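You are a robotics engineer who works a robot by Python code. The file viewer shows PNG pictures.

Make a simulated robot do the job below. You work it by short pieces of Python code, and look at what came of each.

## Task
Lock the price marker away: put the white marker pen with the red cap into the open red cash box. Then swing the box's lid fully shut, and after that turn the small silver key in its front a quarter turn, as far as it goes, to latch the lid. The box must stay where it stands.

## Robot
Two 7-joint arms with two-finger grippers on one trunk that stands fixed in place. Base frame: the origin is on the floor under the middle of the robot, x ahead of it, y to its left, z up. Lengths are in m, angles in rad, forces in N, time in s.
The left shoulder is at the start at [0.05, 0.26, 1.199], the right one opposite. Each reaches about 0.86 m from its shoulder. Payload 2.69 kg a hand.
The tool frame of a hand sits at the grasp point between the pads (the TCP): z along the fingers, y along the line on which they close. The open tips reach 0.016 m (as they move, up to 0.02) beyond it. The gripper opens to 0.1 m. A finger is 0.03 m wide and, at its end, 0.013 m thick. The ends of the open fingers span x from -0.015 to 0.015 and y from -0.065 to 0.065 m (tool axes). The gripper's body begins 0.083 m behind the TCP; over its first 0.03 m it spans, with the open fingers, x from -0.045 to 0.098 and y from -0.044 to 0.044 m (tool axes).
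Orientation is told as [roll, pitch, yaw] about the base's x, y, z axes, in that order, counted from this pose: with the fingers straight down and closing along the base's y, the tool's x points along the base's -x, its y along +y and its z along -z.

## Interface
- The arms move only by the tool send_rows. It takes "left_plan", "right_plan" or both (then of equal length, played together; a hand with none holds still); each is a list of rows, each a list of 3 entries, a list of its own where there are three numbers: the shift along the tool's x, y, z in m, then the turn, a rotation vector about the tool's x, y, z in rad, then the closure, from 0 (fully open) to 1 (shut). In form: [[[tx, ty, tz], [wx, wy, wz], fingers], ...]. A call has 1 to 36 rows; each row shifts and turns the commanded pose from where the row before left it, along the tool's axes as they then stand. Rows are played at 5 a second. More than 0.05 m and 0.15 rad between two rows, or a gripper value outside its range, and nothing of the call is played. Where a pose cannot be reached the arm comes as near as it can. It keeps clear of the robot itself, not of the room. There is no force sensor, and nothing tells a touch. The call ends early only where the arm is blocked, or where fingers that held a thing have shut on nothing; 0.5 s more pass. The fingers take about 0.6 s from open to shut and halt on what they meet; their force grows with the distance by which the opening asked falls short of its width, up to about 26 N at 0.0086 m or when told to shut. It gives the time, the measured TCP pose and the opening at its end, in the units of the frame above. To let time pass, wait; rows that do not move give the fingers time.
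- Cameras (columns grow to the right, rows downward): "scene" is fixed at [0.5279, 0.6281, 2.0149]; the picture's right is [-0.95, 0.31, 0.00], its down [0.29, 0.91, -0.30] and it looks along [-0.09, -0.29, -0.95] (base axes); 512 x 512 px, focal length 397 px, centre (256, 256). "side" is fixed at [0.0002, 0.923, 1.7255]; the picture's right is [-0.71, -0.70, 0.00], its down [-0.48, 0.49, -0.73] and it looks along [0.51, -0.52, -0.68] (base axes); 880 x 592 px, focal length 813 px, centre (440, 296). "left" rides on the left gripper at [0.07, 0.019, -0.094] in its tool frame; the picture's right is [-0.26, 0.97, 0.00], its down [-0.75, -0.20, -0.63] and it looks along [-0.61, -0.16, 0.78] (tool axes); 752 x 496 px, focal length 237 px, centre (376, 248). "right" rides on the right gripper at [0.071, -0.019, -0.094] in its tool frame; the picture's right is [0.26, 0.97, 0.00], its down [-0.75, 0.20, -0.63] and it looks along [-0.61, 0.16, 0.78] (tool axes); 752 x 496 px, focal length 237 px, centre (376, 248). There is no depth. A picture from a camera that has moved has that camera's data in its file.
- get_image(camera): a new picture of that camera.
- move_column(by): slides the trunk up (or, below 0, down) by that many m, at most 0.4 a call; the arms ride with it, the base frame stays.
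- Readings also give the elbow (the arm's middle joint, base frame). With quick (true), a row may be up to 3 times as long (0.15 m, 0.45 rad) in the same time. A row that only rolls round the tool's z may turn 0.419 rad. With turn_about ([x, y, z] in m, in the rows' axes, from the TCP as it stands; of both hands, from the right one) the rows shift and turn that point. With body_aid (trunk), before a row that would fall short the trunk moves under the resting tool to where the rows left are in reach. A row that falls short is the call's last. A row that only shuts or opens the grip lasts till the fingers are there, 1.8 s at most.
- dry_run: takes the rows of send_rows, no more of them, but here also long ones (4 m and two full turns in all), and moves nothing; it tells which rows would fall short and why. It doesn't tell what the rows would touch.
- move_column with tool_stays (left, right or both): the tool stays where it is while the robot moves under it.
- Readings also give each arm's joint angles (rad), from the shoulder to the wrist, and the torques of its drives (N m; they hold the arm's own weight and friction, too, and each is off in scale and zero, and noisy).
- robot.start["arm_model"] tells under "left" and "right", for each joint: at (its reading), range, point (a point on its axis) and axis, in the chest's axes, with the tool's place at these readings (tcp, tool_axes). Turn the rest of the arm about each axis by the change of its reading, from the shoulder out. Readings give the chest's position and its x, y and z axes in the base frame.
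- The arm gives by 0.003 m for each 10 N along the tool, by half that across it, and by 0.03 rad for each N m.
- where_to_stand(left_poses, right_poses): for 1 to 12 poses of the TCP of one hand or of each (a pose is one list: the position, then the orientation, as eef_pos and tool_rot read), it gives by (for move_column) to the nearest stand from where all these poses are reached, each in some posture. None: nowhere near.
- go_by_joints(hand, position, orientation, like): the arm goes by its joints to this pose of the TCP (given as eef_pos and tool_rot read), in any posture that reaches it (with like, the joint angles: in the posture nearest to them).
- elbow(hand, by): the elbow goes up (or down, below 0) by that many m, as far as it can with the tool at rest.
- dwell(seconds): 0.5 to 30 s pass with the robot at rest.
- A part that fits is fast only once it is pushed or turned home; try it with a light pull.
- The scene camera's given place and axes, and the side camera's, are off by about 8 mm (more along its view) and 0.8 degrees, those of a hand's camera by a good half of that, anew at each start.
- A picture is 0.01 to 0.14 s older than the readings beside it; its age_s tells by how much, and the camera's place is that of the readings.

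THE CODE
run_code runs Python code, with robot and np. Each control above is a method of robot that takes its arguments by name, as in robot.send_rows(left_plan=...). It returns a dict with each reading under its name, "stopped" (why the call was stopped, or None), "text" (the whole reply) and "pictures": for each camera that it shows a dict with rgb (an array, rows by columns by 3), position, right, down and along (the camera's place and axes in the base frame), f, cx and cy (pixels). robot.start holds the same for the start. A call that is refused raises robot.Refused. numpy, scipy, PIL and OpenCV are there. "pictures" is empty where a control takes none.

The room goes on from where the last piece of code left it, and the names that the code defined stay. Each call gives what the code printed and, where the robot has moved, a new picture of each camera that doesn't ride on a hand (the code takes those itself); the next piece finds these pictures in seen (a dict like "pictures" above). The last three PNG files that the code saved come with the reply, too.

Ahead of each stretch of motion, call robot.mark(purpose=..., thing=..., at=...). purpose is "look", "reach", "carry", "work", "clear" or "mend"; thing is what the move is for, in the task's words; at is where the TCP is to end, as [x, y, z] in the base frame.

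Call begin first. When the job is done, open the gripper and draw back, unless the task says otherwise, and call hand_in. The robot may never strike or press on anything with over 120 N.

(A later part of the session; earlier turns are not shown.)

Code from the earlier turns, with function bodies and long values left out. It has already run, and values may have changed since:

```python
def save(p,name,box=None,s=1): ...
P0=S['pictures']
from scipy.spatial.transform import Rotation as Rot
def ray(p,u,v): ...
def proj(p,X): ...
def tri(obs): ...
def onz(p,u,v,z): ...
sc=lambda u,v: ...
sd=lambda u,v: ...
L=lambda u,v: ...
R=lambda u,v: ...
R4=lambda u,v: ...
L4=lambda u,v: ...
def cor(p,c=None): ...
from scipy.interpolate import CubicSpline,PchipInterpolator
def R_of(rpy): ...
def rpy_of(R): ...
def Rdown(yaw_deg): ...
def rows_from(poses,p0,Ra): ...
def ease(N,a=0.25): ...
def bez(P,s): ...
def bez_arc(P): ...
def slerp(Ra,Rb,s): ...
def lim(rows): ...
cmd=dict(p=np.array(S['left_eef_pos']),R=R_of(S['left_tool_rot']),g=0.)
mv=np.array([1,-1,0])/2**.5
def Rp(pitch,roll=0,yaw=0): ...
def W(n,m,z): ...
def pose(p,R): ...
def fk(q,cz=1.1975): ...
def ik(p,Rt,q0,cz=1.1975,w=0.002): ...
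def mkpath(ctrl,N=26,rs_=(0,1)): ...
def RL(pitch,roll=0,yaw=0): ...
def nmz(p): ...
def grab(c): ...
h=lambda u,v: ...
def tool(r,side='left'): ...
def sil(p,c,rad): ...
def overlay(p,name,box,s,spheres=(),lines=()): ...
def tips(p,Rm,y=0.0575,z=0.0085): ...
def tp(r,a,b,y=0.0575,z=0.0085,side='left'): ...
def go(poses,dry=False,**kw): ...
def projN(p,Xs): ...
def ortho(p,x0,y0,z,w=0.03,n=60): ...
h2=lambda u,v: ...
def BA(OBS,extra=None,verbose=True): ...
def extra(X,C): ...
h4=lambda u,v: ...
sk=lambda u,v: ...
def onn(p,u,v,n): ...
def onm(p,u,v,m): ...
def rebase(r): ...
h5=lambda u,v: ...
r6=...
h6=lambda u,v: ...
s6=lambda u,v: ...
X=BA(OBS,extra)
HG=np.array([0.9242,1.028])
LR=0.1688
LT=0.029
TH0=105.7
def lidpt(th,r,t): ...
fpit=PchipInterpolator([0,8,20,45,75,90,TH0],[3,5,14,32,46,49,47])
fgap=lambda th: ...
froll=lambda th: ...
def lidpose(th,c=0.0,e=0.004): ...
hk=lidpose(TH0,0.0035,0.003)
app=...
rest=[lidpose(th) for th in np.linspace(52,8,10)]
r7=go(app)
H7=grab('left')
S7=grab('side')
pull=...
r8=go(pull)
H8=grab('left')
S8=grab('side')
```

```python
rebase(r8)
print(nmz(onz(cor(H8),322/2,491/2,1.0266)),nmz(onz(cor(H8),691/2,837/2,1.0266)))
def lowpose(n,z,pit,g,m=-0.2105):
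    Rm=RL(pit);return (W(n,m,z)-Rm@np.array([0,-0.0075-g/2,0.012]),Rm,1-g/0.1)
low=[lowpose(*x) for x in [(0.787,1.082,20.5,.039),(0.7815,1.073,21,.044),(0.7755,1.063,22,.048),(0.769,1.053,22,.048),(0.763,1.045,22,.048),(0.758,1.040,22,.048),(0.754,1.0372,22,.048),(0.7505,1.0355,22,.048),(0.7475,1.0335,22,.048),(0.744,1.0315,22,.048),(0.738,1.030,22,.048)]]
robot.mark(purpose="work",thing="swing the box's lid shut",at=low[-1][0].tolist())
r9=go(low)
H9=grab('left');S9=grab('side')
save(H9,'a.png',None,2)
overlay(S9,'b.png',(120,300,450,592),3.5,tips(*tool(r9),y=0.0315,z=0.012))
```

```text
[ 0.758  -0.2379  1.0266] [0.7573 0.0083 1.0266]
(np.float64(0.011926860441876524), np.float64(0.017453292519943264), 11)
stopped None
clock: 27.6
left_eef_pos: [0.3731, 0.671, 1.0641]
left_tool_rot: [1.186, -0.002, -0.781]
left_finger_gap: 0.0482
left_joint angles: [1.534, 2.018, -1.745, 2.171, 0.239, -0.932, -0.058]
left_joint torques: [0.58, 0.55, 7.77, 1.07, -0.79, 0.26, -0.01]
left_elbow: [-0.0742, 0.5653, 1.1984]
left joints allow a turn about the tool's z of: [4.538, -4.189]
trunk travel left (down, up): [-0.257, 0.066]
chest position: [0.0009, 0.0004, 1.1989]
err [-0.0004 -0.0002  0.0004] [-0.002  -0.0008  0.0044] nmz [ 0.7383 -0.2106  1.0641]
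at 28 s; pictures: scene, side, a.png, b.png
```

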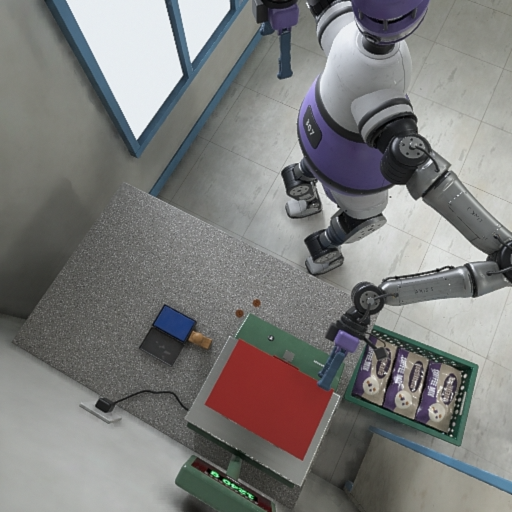

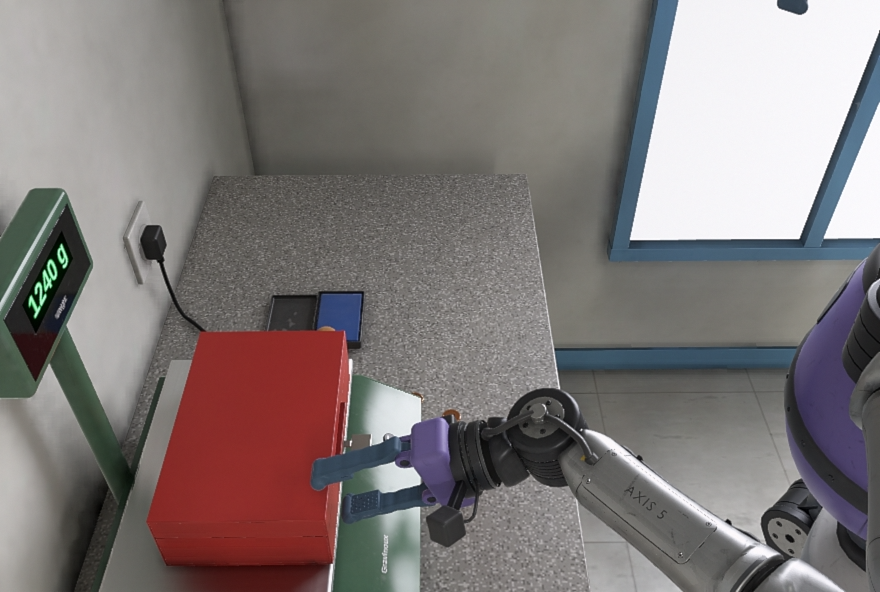

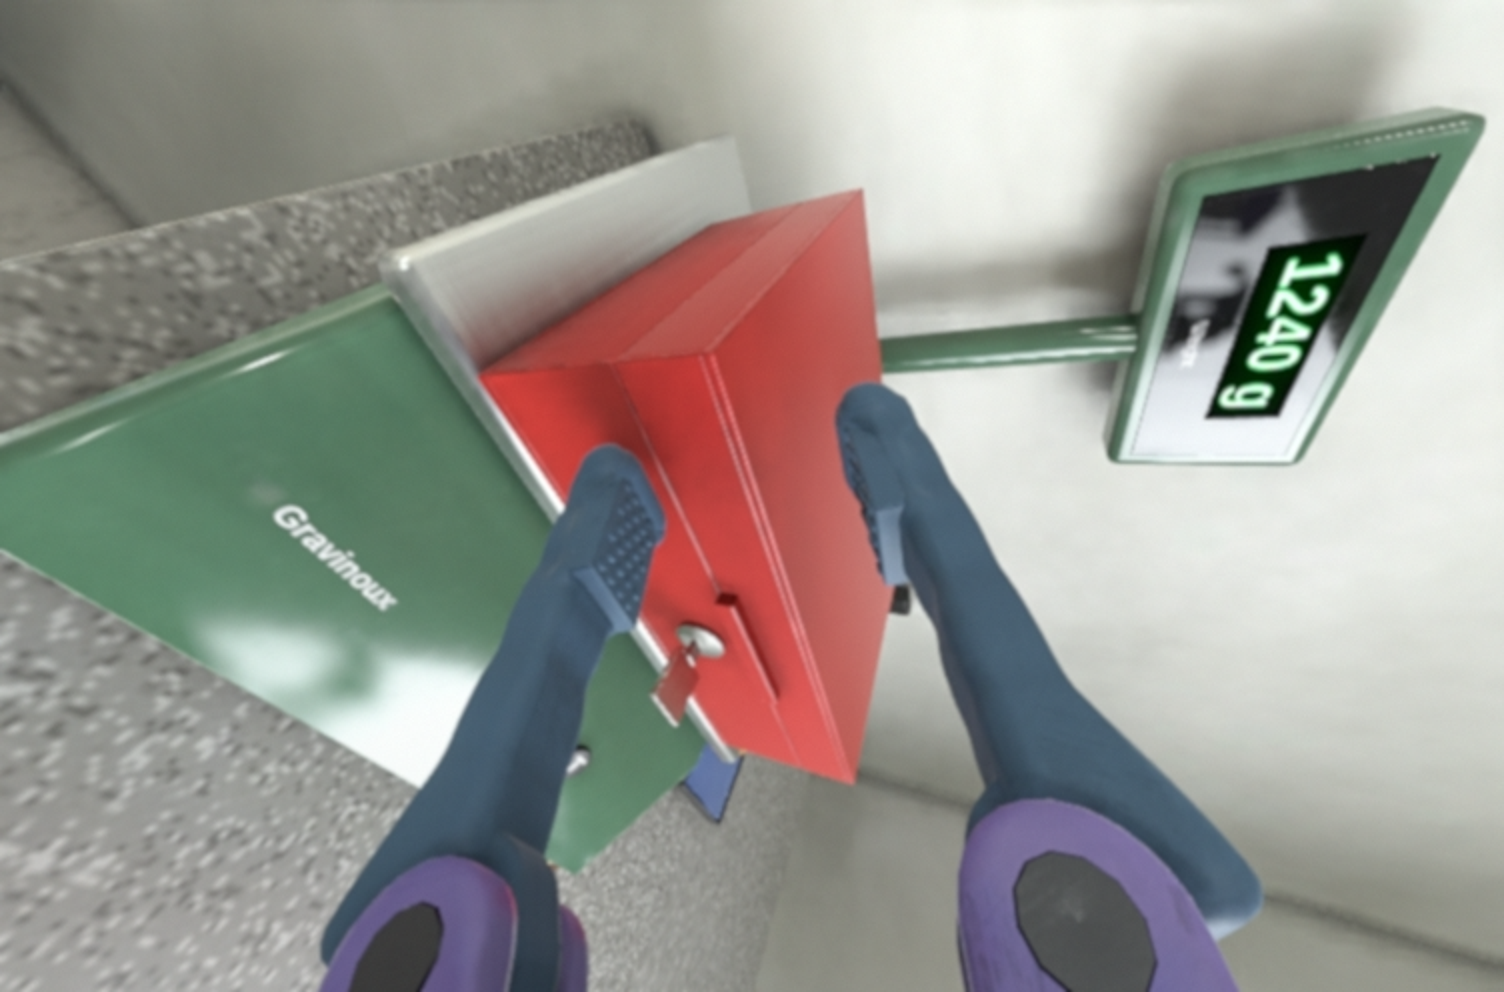

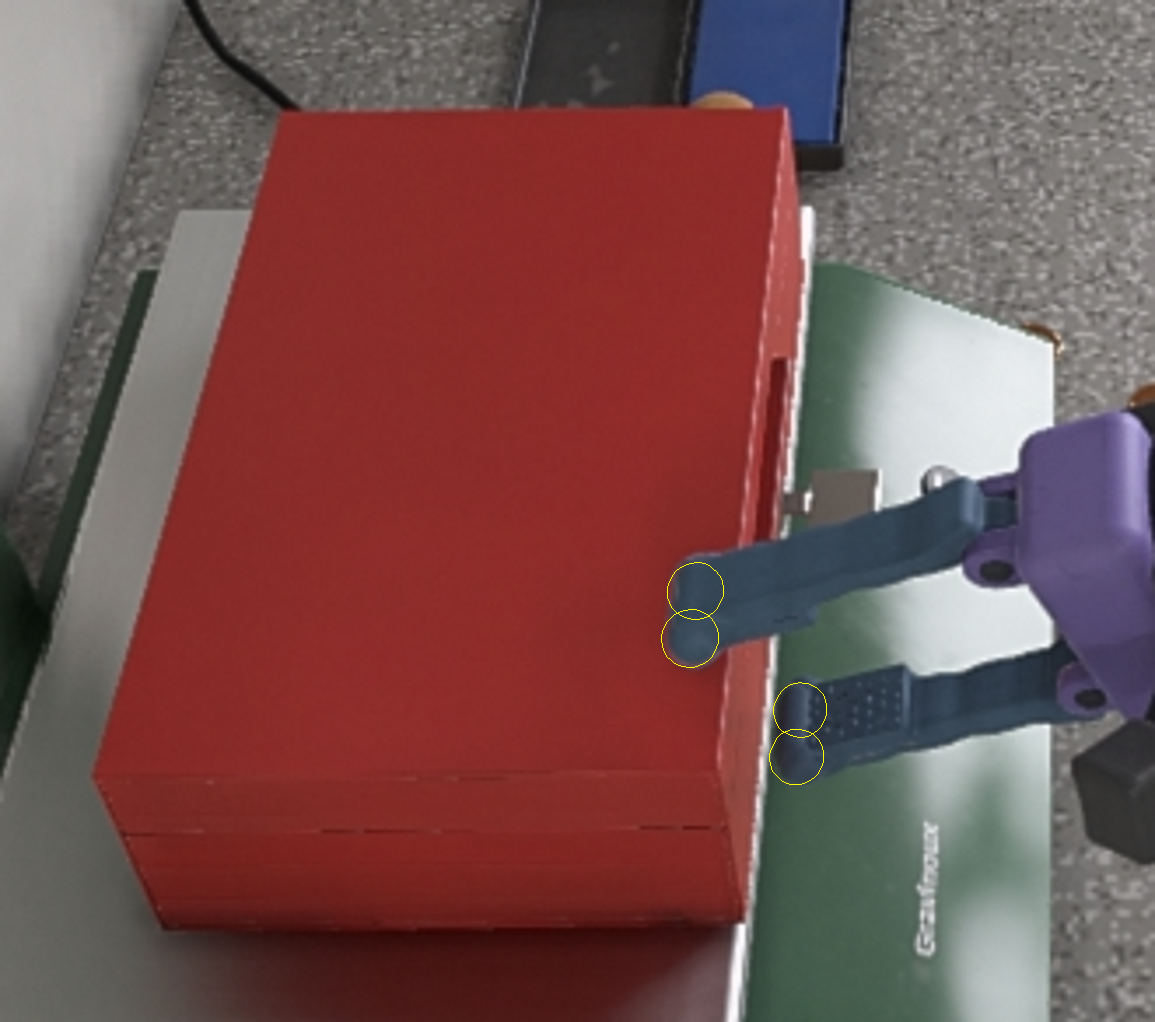

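```python
rebase(r9)
h9=lambda u,v:(H9,u/2,v/2)
for nm,o in dict(keyL=[sk(708,518),h9(653,694)],keyR=[sk(716,342),h9(678,725)]).items(): 
    t=tri([(cor(p),u,v) for p,u,v in o]);print(nm,nmz(t[0]),t[1])
print('barrel',nmz(onn(*h9(700,641),0.7545)))
pk=W(0.698,-0.1134,1.006)
f=bez_arc([cmd['p'],W(0.695,-0.205,1.058),W(0.678,-0.122,1.008),pk])
poses=[(f(s),slerp(cmd['R'],RL(0),min(1,s*1.1)),0.52+0.2*np.clip((s-0.25)/0.6,0,1)) for s in ease(10,0.25)]
for p,Rm,g in poses: print(nmz(p),nmz(p+Rm@[0,0.0075+0.05*(1-g),0.012]),nmz(p+Rm@[0,-0.0075-0.05*(1-g),0.012]),round(g,2))
t=robot.dry_run(left_plan=rows_from(poses,cmd['p'],cmd['R']))['text'];print(t)
if t.startswith('every'):
    robot.mark(purpose="reach",thing="small silver key",at=W(0.724,-0.1134,1.006).tolist())
    r10=go(poses)
    H10=grab('left');S10=grab('side')
    save(H10,'a.png',(200,120,560,380),4)
    overlay(S10,'b.png',(300,380,460,500),8,tips(*tool(r10),y=0.0215,z=0.0115))
```

```text
keyL [ 0.7221 -0.1238  1.005 ] [array([-0.6,  0.5]), array([0. , 1.2])]
keyR [ 0.7221 -0.101   1.0065] [array([-0.4,  0.2]), array([-0. ,  0.7])]
barrel [ 0.7545 -0.1109  1.004 ]
[ 0.7351 -0.2101  1.0636] [ 0.7578 -0.2102  1.0885] [ 0.7348 -0.21    1.0299] 0.52
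[ 0.7246 -0.206   1.0605] [ 0.7463 -0.2061  1.0862] [ 0.7255 -0.2059  1.0268] 0.52
[ 0.7123 -0.1959  1.0538] [ 0.7326 -0.196   1.0806] [ 0.715  -0.1958  1.0202] 0.52
[ 0.7032 -0.1832  1.0458] [ 0.7216 -0.1833  1.0718] [ 0.7082 -0.1832  1.0143] 0.56
[ 0.6966 -0.1693  1.0373] [ 0.7131 -0.1694  1.0621] [ 0.7037 -0.1693  1.0083] 0.6
[ 0.6921 -0.1548  1.0285] [ 0.707  -0.1548  1.0521] [ 0.7011 -0.1548  1.0021] 0.65
[ 0.6898 -0.1397  1.0198] [ 0.7033 -0.1398  1.042 ] [ 0.7004 -0.1397  0.9961] 0.69
[ 0.6907 -0.1247  1.0114] [ 0.7029 -0.1247  1.0328] [ 0.7025 -0.1247  0.9898] 0.72
[ 0.6953 -0.1152  1.0066] [ 0.7073 -0.1152  1.0281] [ 0.7073 -0.1152  0.9851] 0.72
[ 0.698  -0.1134  1.006 ] [ 0.71   -0.1134  1.0275] [ 0.71   -0.1134  0.9845] 0.72
every row is in reach
(np.float64(0.017553237740425536), np.float64(0.05508053008805676), 10)
stopped None
clock: 30.0
left_eef_pos: [0.4135, 0.5737, 1.0059]
left_tool_rot: [1.575, 0.005, -0.786]
left_finger_gap: 0.0285
left_joint angles: [1.553, 1.59, -2.278, 2.175, -0.501, -1.522, 0.574]
left_joint torques: [4.67, -0.49, 5.71, 2.59, -0.92, -0.51, 0.02]
left_elbow: [0.0594, 0.5892, 1.1874]
left joints allow a turn about the tool's z of: [3.491, -2.443]
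trunk travel left (down, up): [-0.257, 0.066]
chest position: [0.0003, -0.0011, 1.1995]
err [ 0.0001 -0.     -0.0001] [ 0.0065  0.0006 -0.0006] nmz [ 0.6981 -0.1133  1.0059]
at 30 s; pictures: scene, side, a.png, b.png
```

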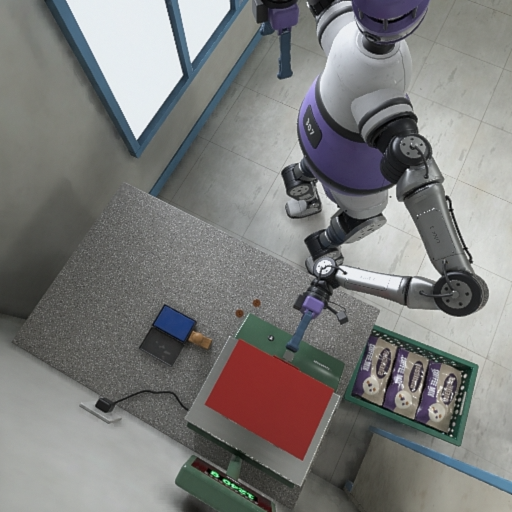

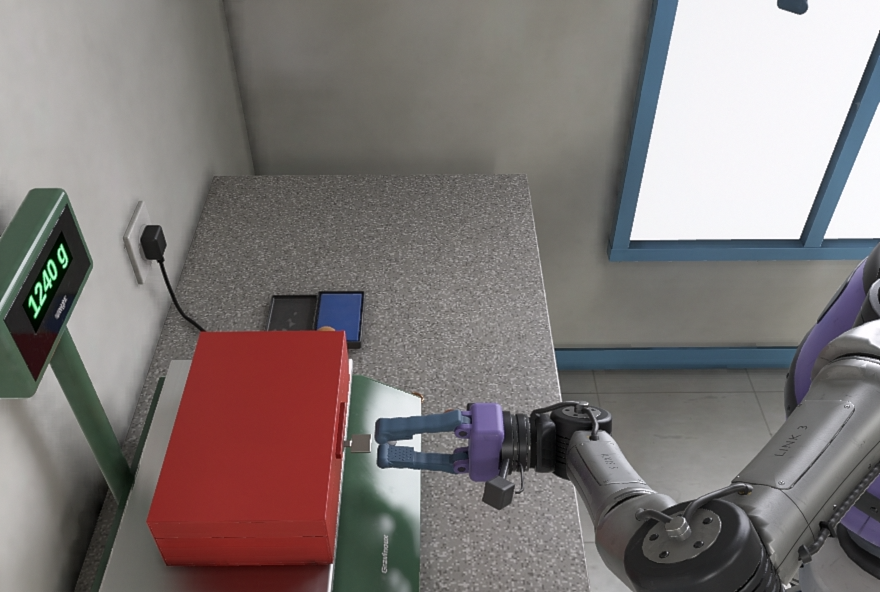

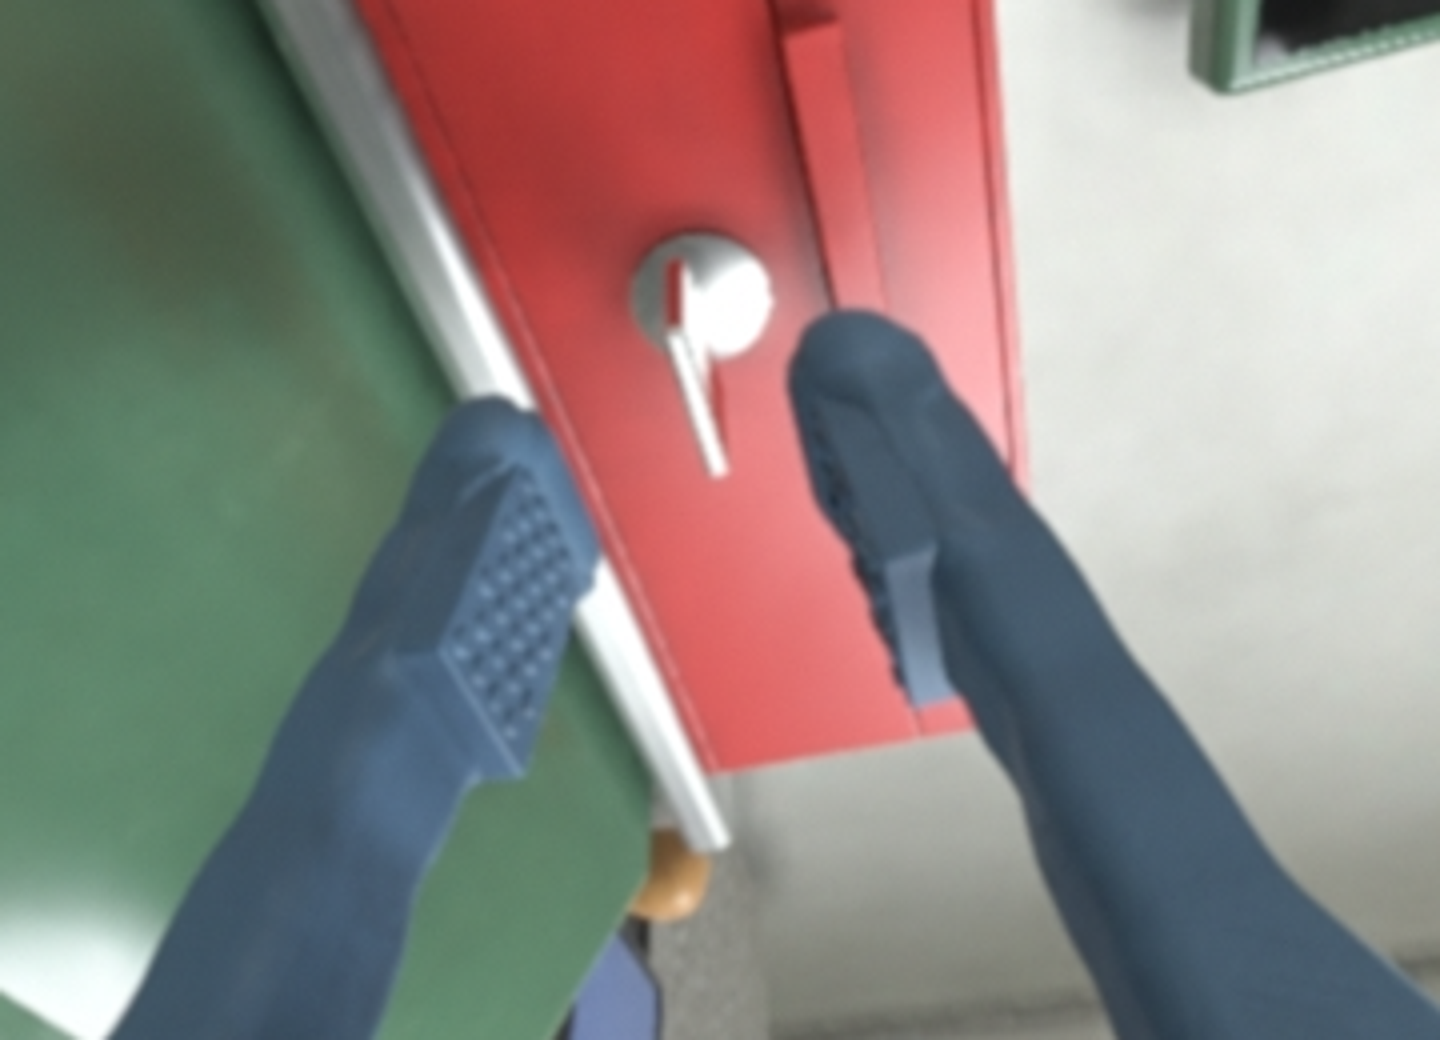

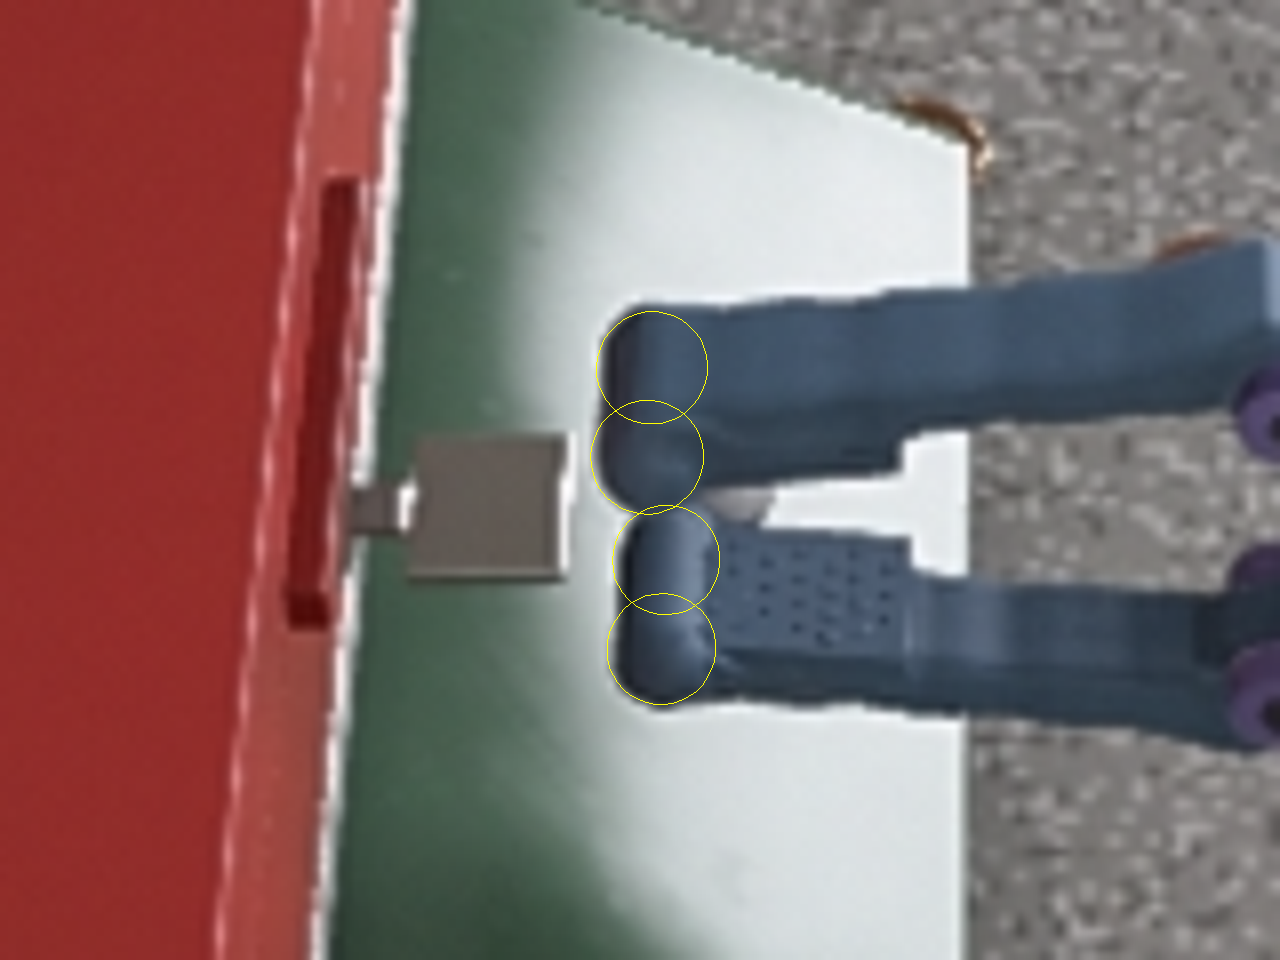

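```python
h10=lambda u,v:(H10,200+u/4,120+v/4)
s10=lambda u,v:(S10,300+u/8,380+v/8)
p,Rm=tool(r10)
for nm,o in dict(endL=[s10(565,578),h10(673,335)],endR=[s10(573,441),h10(720,475)],inL=[s10(408,578),h10(675,261)],tipU=[s10(652,457),h10(853,372)],tipD=[s10(667,652),h10(492,455)]).items():
    t=tri([(cor(q),u,v) for q,u,v in o]);print(nm,nmz(t[0]),Rm.T@(t[0]-p),t[1])
print('barrel',nmz(onn(*h10(702,296),0.7545)))
for nm,o in dict(camtip=[sk(255,215),h6(178,730)],camroot=[sk(222,430),h6(112,694)]).items():
    print(nm,nmz(tri([(cor(q),u,v) for q,u,v in o])[0]))
c=nmz(X['catch']);dd=np.array([c[0],c[2]])-HG;th=np.radians(TH0);print('catch closed',lidpt(0,dd@[-np.cos(th),np.sin(th)],dd@[np.sin(th),np.cos(th)]),c[1])
```

```text
endL [ 0.7216 -0.1238  1.0049] [ 0.0105 -0.0011  0.0236] [array([-0.,  0.]), array([0.1, 0.1])]
endR [ 0.7217 -0.101   1.0051] [-0.0123 -0.0008  0.0237] [array([-0.,  0.]), array([0.1, 0.1])]
inL [ 0.743  -0.1239  1.005 ] [ 0.0107 -0.0011  0.0449] [array([-0.1,  0.3]), array([0.4, 0.4])]
tipU [ 0.7092 -0.1198  1.0257] [0.0066 0.0198 0.0112] [array([-0.2,  0.4]), array([0.7, 0.7])]
tipD [ 0.7092 -0.1198  0.9815] [ 0.0065 -0.0245  0.0111] [array([-0.1,  0.4]), array([0.8, 0.7])]
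barrel [ 0.7545 -0.1125  1.0057]
camtip [ 0.7738 -0.0835  1.0094]
camroot [ 0.7742 -0.1156  1.0117]
catch closed [0.7629 1.0285] -0.1129440975409673
at 30 s; pictures: none, as the robot has not moved
```

```python
rebase(r10)
kp=W(0.726,-0.1131,1.0056)
robot.mark(purpose="reach",thing="small silver key",at=kp.tolist())
poses=[(cmd['p']+(kp-cmd['p'])*s,slerp(cmd['R'],RL(0),s),g) for s,g in ((0.3,0.78),(0.72,0.83),(1.0,0.83))]+[(kp,RL(0),1.0)]
r11=go(poses)
H11=grab('left');S11=grab('side')
save(H11,'a.png',(200,120,560,380),3)
save(S11,'b.png',(300,380,460,500),6)
```

```text
(np.float64(0.011737473730996024), np.float64(0.002755586911635775), 4)
stopped None
clock: 31.5
left_eef_pos: [0.4325, 0.5934, 1.0081]
left_tool_rot: [1.572, -0.002, -0.785]
left_finger_gap: 0.0028
left_joint angles: [1.566, 1.574, -2.244, 2.093, -0.466, -1.445, 0.583]
left_joint torques: [3.95, -0.43, 4.68, 3.12, -0.26, 0.06, -0.06]
left_elbow: [0.0645, 0.5898, 1.188]
left joints allow a turn about the tool's z of: [3.491, -2.269]
trunk travel left (down, up): [-0.258, 0.065]
chest position: [0.0001, -0.0014, 1.1996]
err [-0.0009  0.0001  0.0025] [-0.0006 -0.0023  0.0004] nmz [ 0.7254 -0.1138  1.0081]
at 32 s; pictures: scene, side, a.png, b.png
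```

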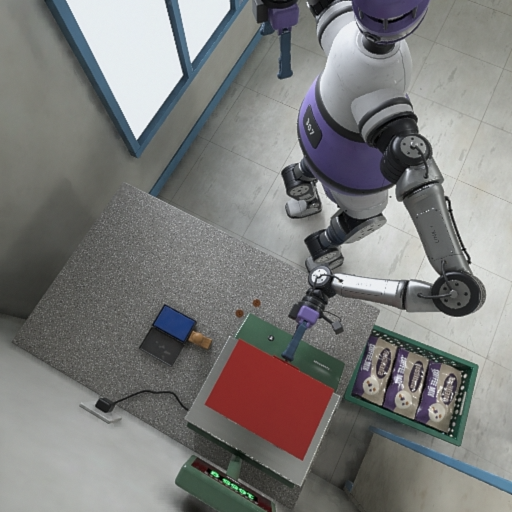

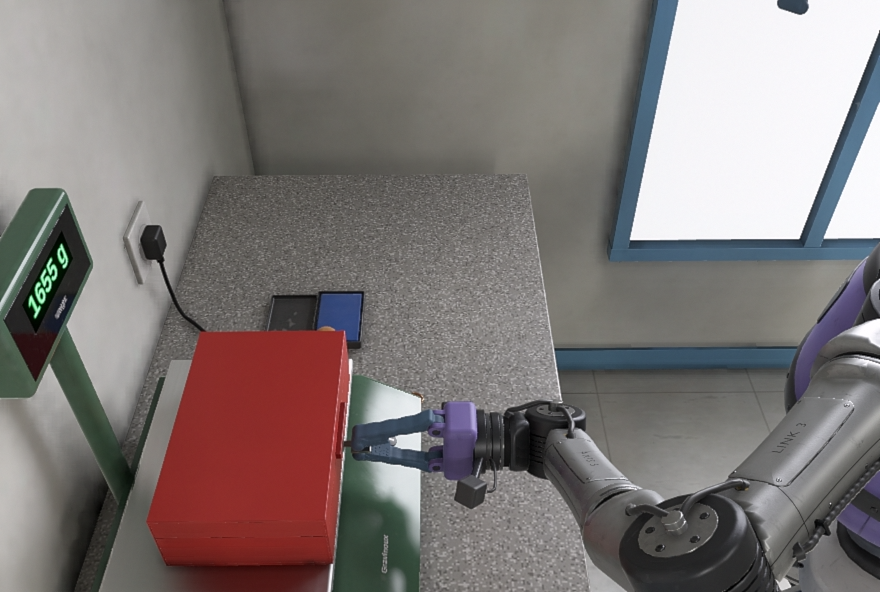

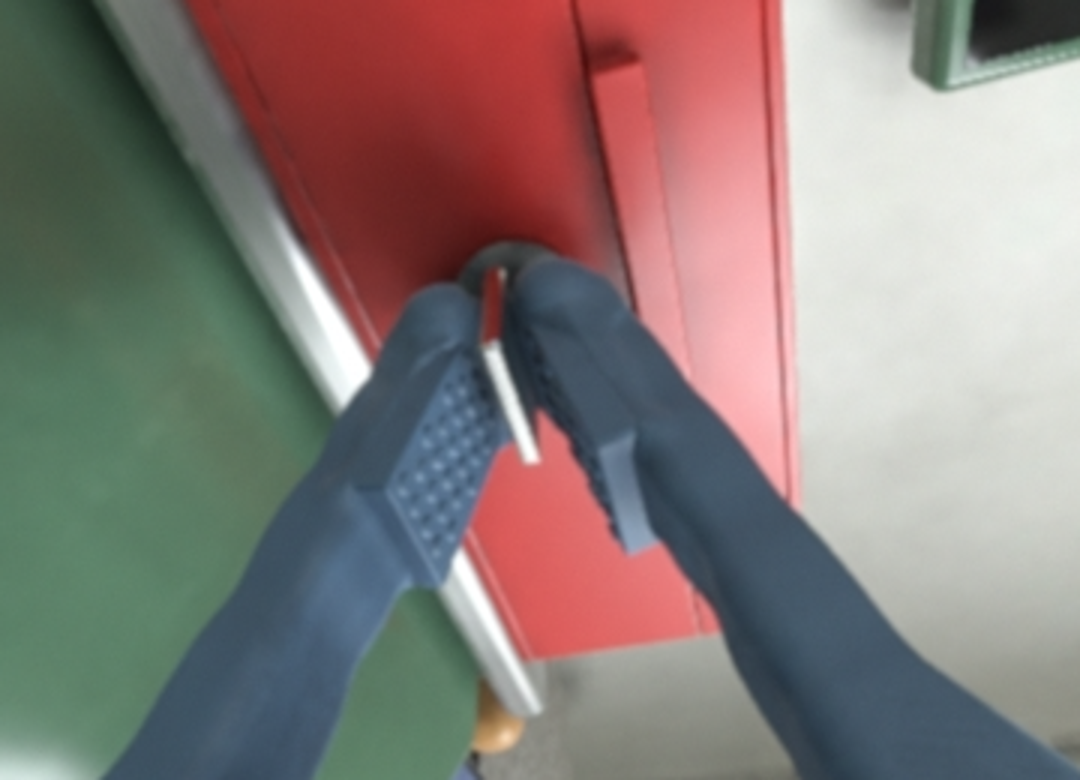

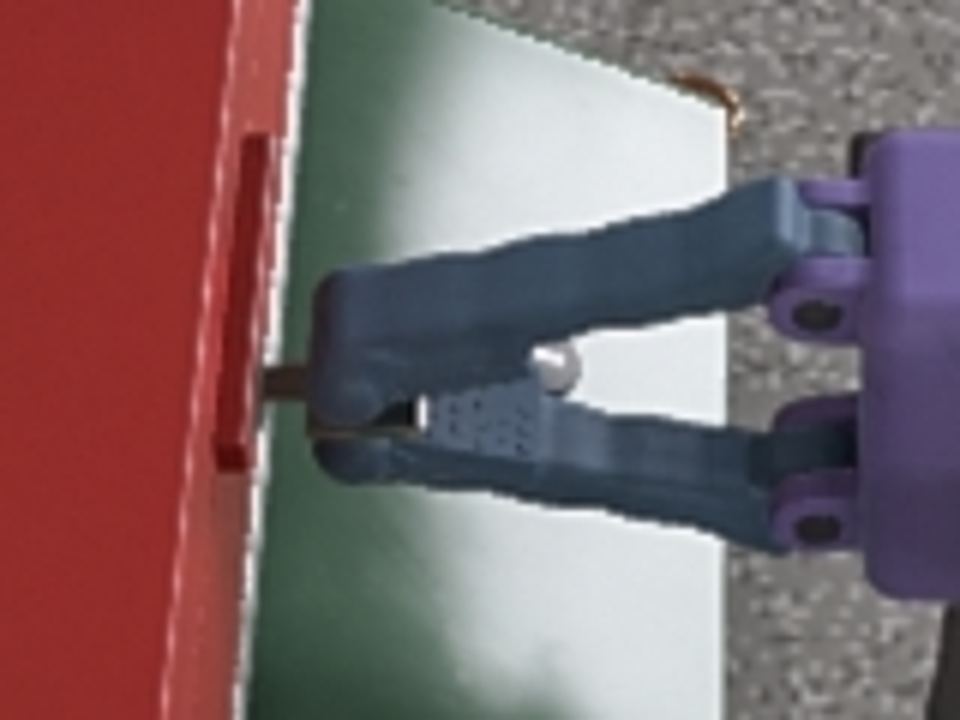

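```python
robot.mark(purpose="work",thing="turn the small silver key a quarter turn",at=kp.tolist())
Rk=cmd['R']
poses=[(kp,Rk@Rot.from_euler('z',-93*s,degrees=True).as_matrix(),1.0) for s in ease(13,0.25)]
r12=go(poses)
H12=grab('left');S12=grab('side')
save(H12,'a.png',None,2)
save(S12,'b.png',(300,380,460,500),6)
save(H12,'c.png',(320,170,420,300),8)
```

```text
(np.float64(0.0), np.float64(0.16246605196507474), 13)
stopped None
clock: 34.4
left_eef_pos: [0.4323, 0.5947, 1.0093]
left_tool_rot: [-1.778, -1.527, 2.562]
left_finger_gap: 0.0035
left_joint angles: [1.484, 1.578, -2.164, 2.093, -0.475, -1.445, 2.197]
left_joint torques: [3.02, -0.6, 4.41, 3.3, -0.04, 1.14, 0.42]
left_elbow: [0.0636, 0.5897, 1.1857]
left joints allow a turn about the tool's z of: [5.061, -0.698]
trunk travel left (down, up): [-0.258, 0.065]
chest position: [-0.001, -0.001, 1.2004]
err [-0.0011  0.0014  0.0037] [ 0.0131  0.0003 -0.0012] nmz [ 0.7262 -0.1148  1.0093]
at 34 s; pictures: scene, side, a.png, b.png, c.png
```

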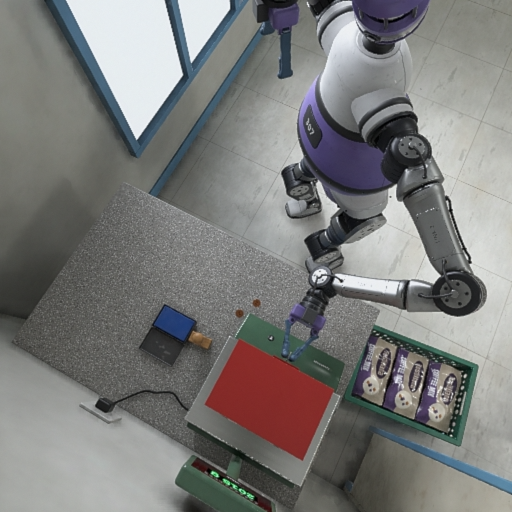

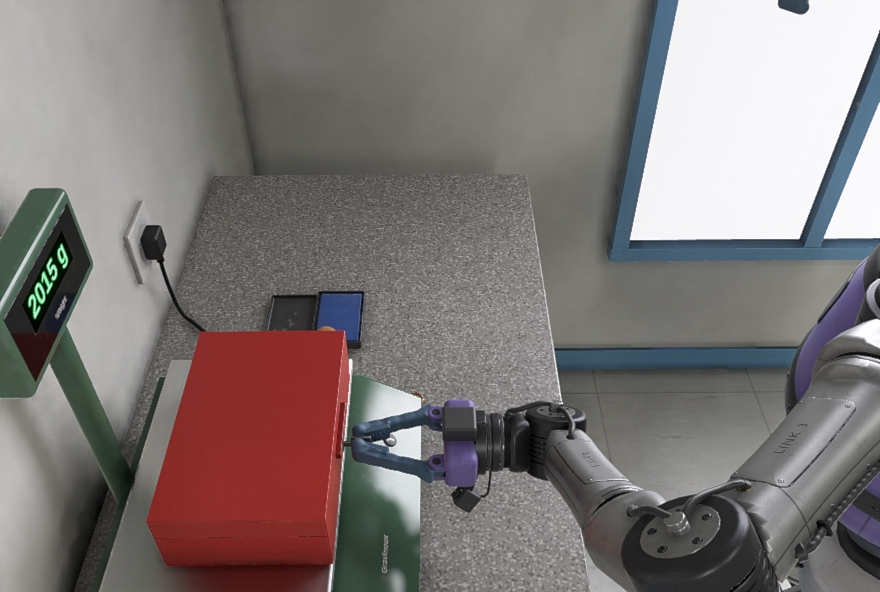

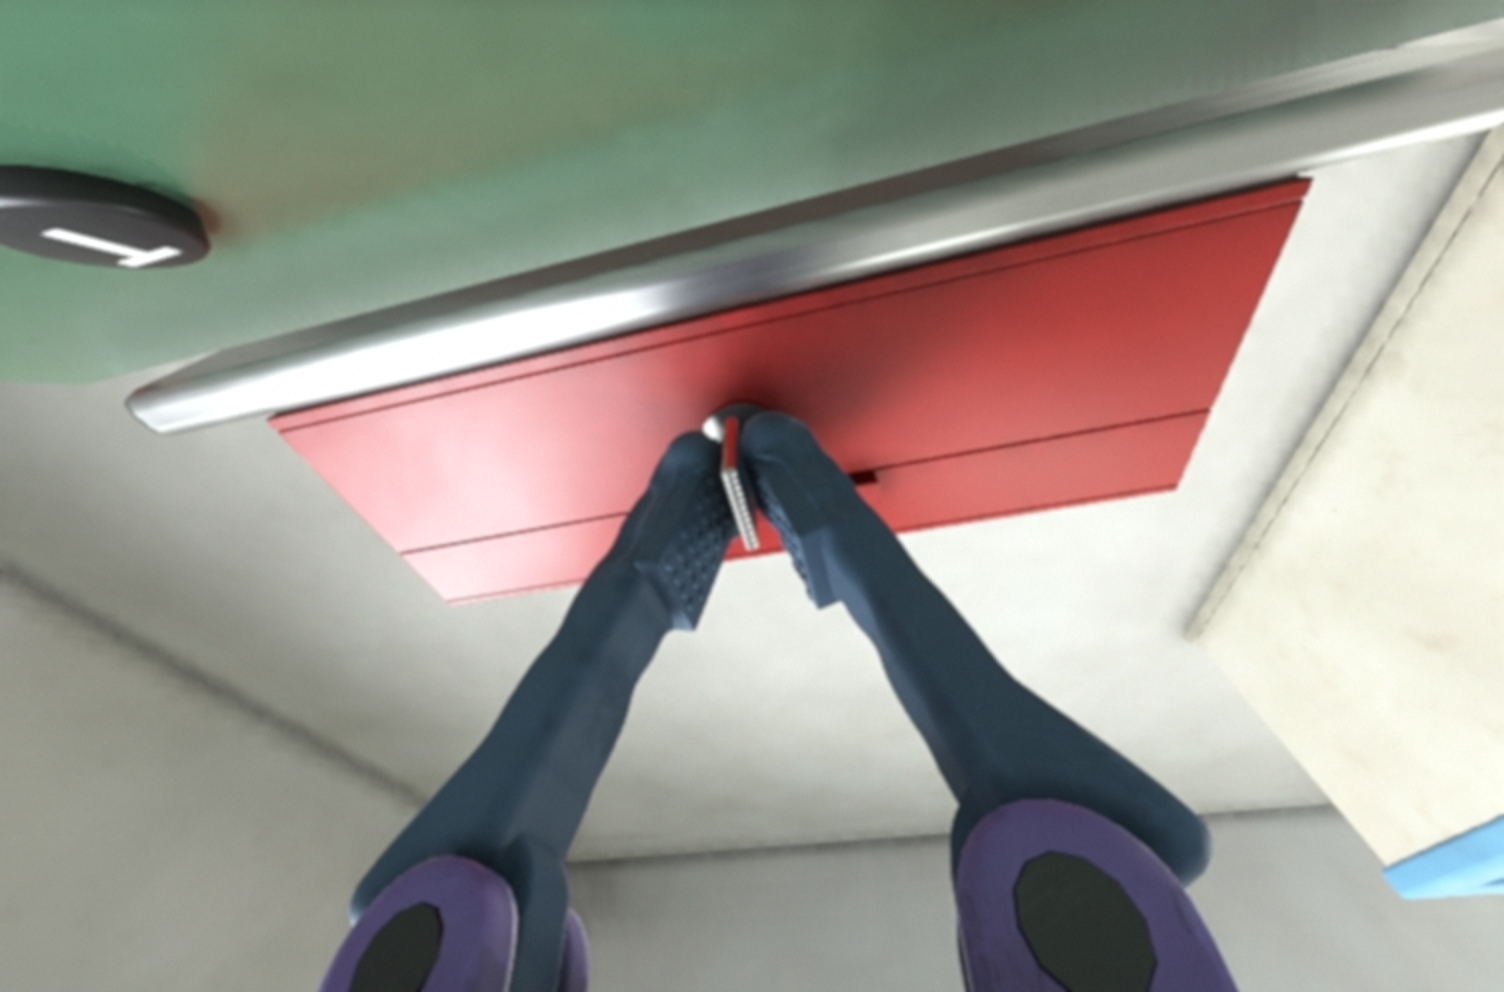

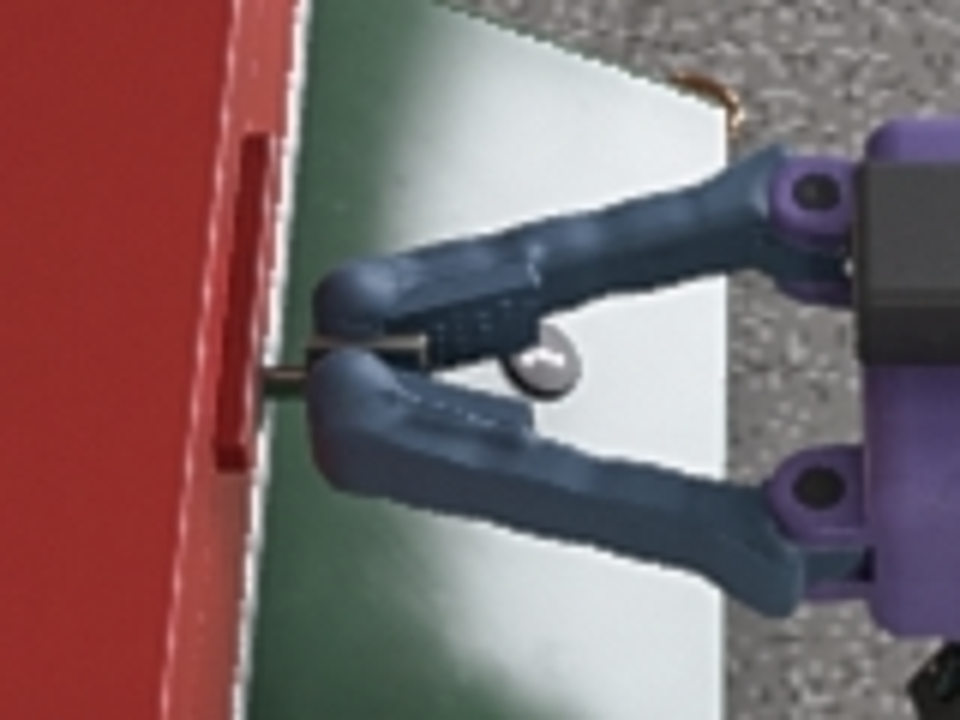

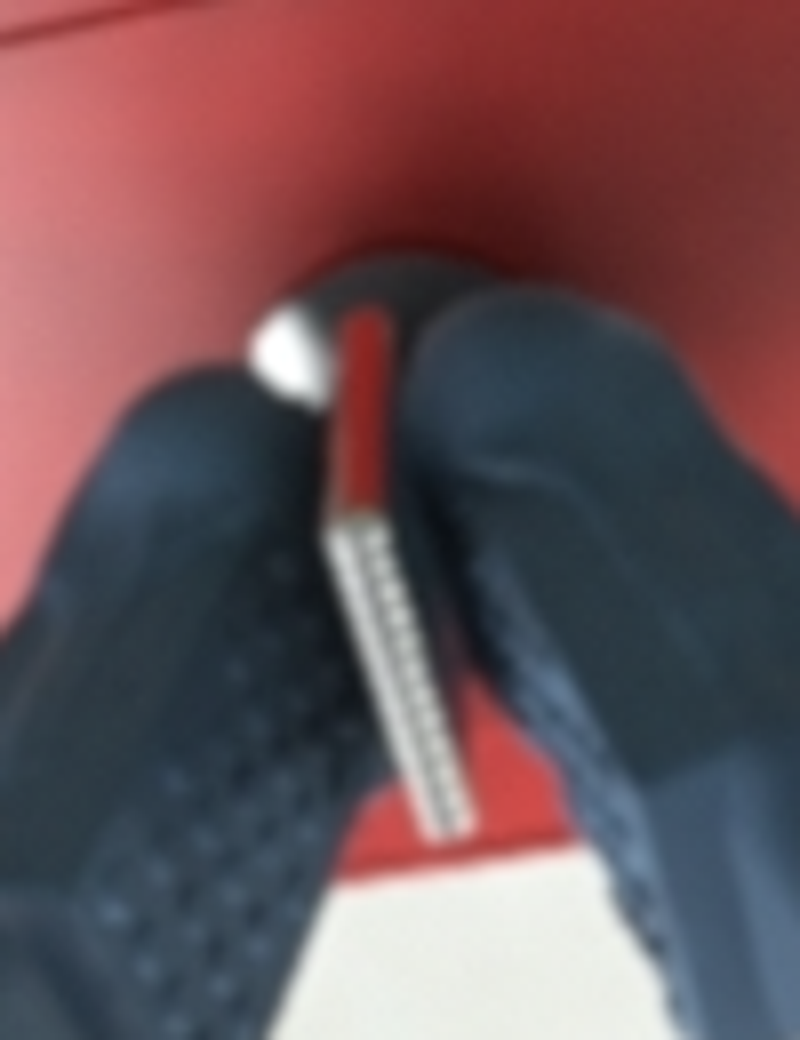

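```python
def ang(P,a,b,n):
    d=nmz(onn(P,*b,n))-nmz(onn(P,*a,n));return np.degrees(np.arctan2(d[2],d[1])),np.linalg.norm(d)
print('key now',ang(H12,(320+354/8,170+526/8),(320+452/8,170+838/8),0.7217))
print('seam',ang(H12,(1210/2,410/2),(400/2,553/2),0.7565))
print('key before',ang(H11,(200+490/3,120+345/3),(200+532/3,120+463/3),0.7217),ang(H10,h10(673,335)[1:],h10(720,475)[1:],0.7217))
```

```text
key now (np.float64(90.00637163518782), np.float64(0.022424744642126453))
seam (np.float64(-0.0519767693410507), np.float64(0.24311172617425184))
key before (np.float64(-0.37802139304610893), np.float64(0.023220297368931234)) (np.float64(0.5717588832645512), np.float64(0.02274577203064907))
at 34 s; pictures: none, as the robot has not moved
```

```python
out=W(0.655,-0.113,1.07)
f=bez_arc([cmd['p'],W(0.67,-0.113,1.006),out])
poses=[(cmd['p'],cmd['R'],0.65)]+[(f(s),cmd['R'],0.65*(1-np.clip((s-0.15)/0.8,0,1))) for s in ease(7,0.25)]
t=robot.dry_run(left_plan=rows_from(poses,cmd['p'],cmd['R']))['text'];print(t)
if t.startswith('every'):
    robot.mark(purpose="clear",thing="small silver key",at=out.tolist())
    r13=go(poses)
    H13=grab('left');S13=grab('side')
    save(H13,'a.png',(150,0,650,330),3)
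    save(S13,'b.png',(120,300,480,592),3)
```

```text
every row is in reach
(np.float64(0.019450771105295975), np.float64(0.0), 8)
stopped None
clock: 36.7
left_eef_pos: [0.383, 0.5422, 1.0691]
left_tool_rot: [-1.53, -1.524, 2.312]
left_finger_gap: 0.0993
left_joint angles: [1.491, 1.74, -2.058, 2.421, -0.445, -1.545, 1.991]
left_joint torques: [3.17, 0.31, 5.5, 2.44, -1.02, -0.27, 0.06]
left_elbow: [0.0123, 0.5905, 1.1938]
left joints allow a turn about the tool's z of: [5.061, -1.047]
trunk travel left (down, up): [-0.258, 0.065]
chest position: [0.0003, 0.0006, 1.1993]
err [-0.0003 -0.0009 -0.0009] [ 0.0026  0.0053 -0.0034] nmz [ 0.6542 -0.1126  1.0691]
at 37 s; pictures: scene, side, a.png, b.png
```

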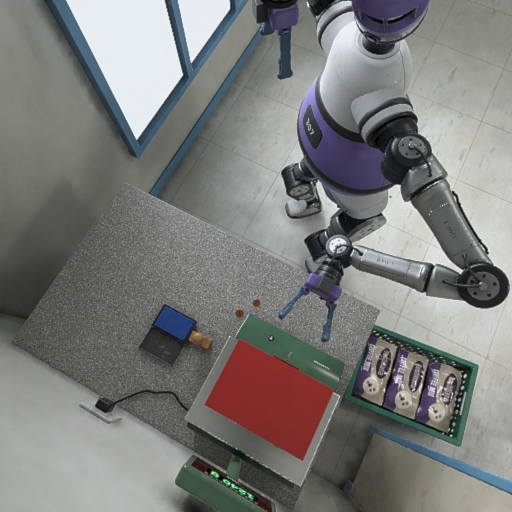

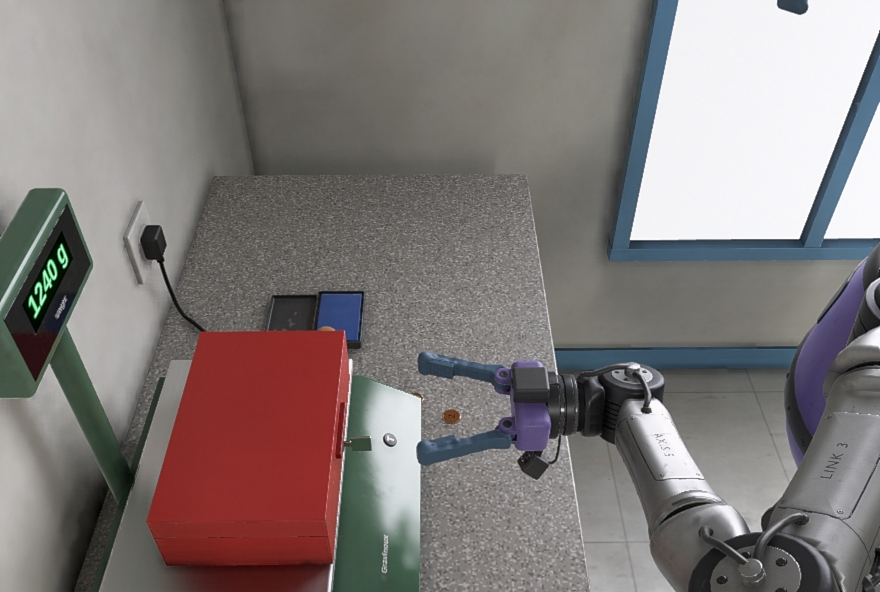

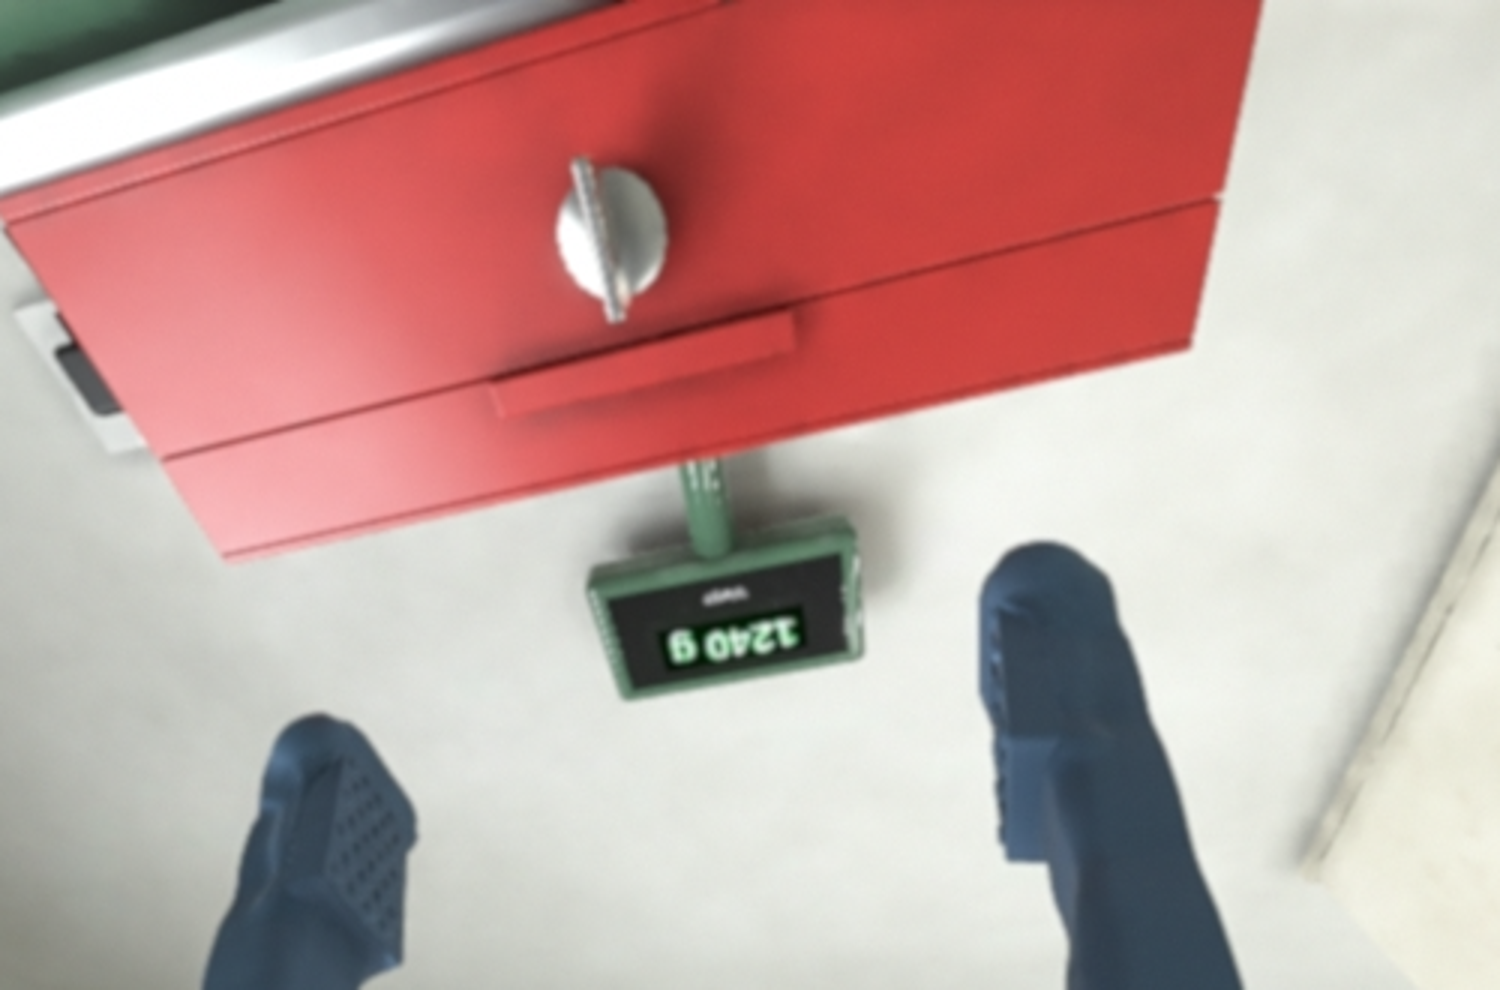

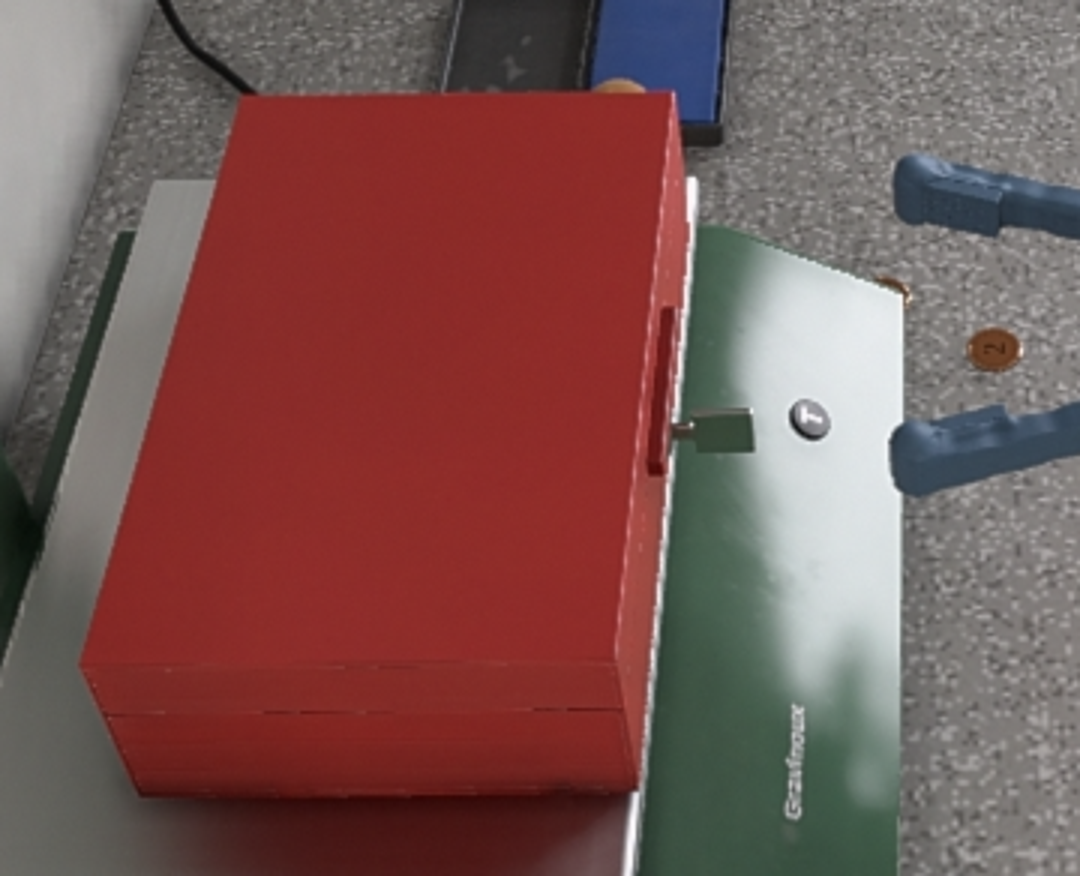

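```python
print('key',ang(H13,(150+581/3,158/3),(150+615/3,321/3),0.7217),'seam',ang(H13,(150+1220/3,198/3),(150+161/3,460/3),0.7565))
print('box corner start',nmz(onz(cor(P0['side']),830/2.5,220+857/2.5,0.976)),'now',nmz(onz(cor(S13),120+636/3,300+788/3,0.976)))
```

```text
key (np.float64(88.4237589979075), np.float64(0.023371809217555377)) seam (np.float64(0.11893080817516456), np.float64(0.24737733015275357))
box corner start [ 0.7561 -0.2375  0.976 ] now [ 0.7561 -0.2373  0.976 ]
at 37 s; pictures: none, as the robot has not moved
```

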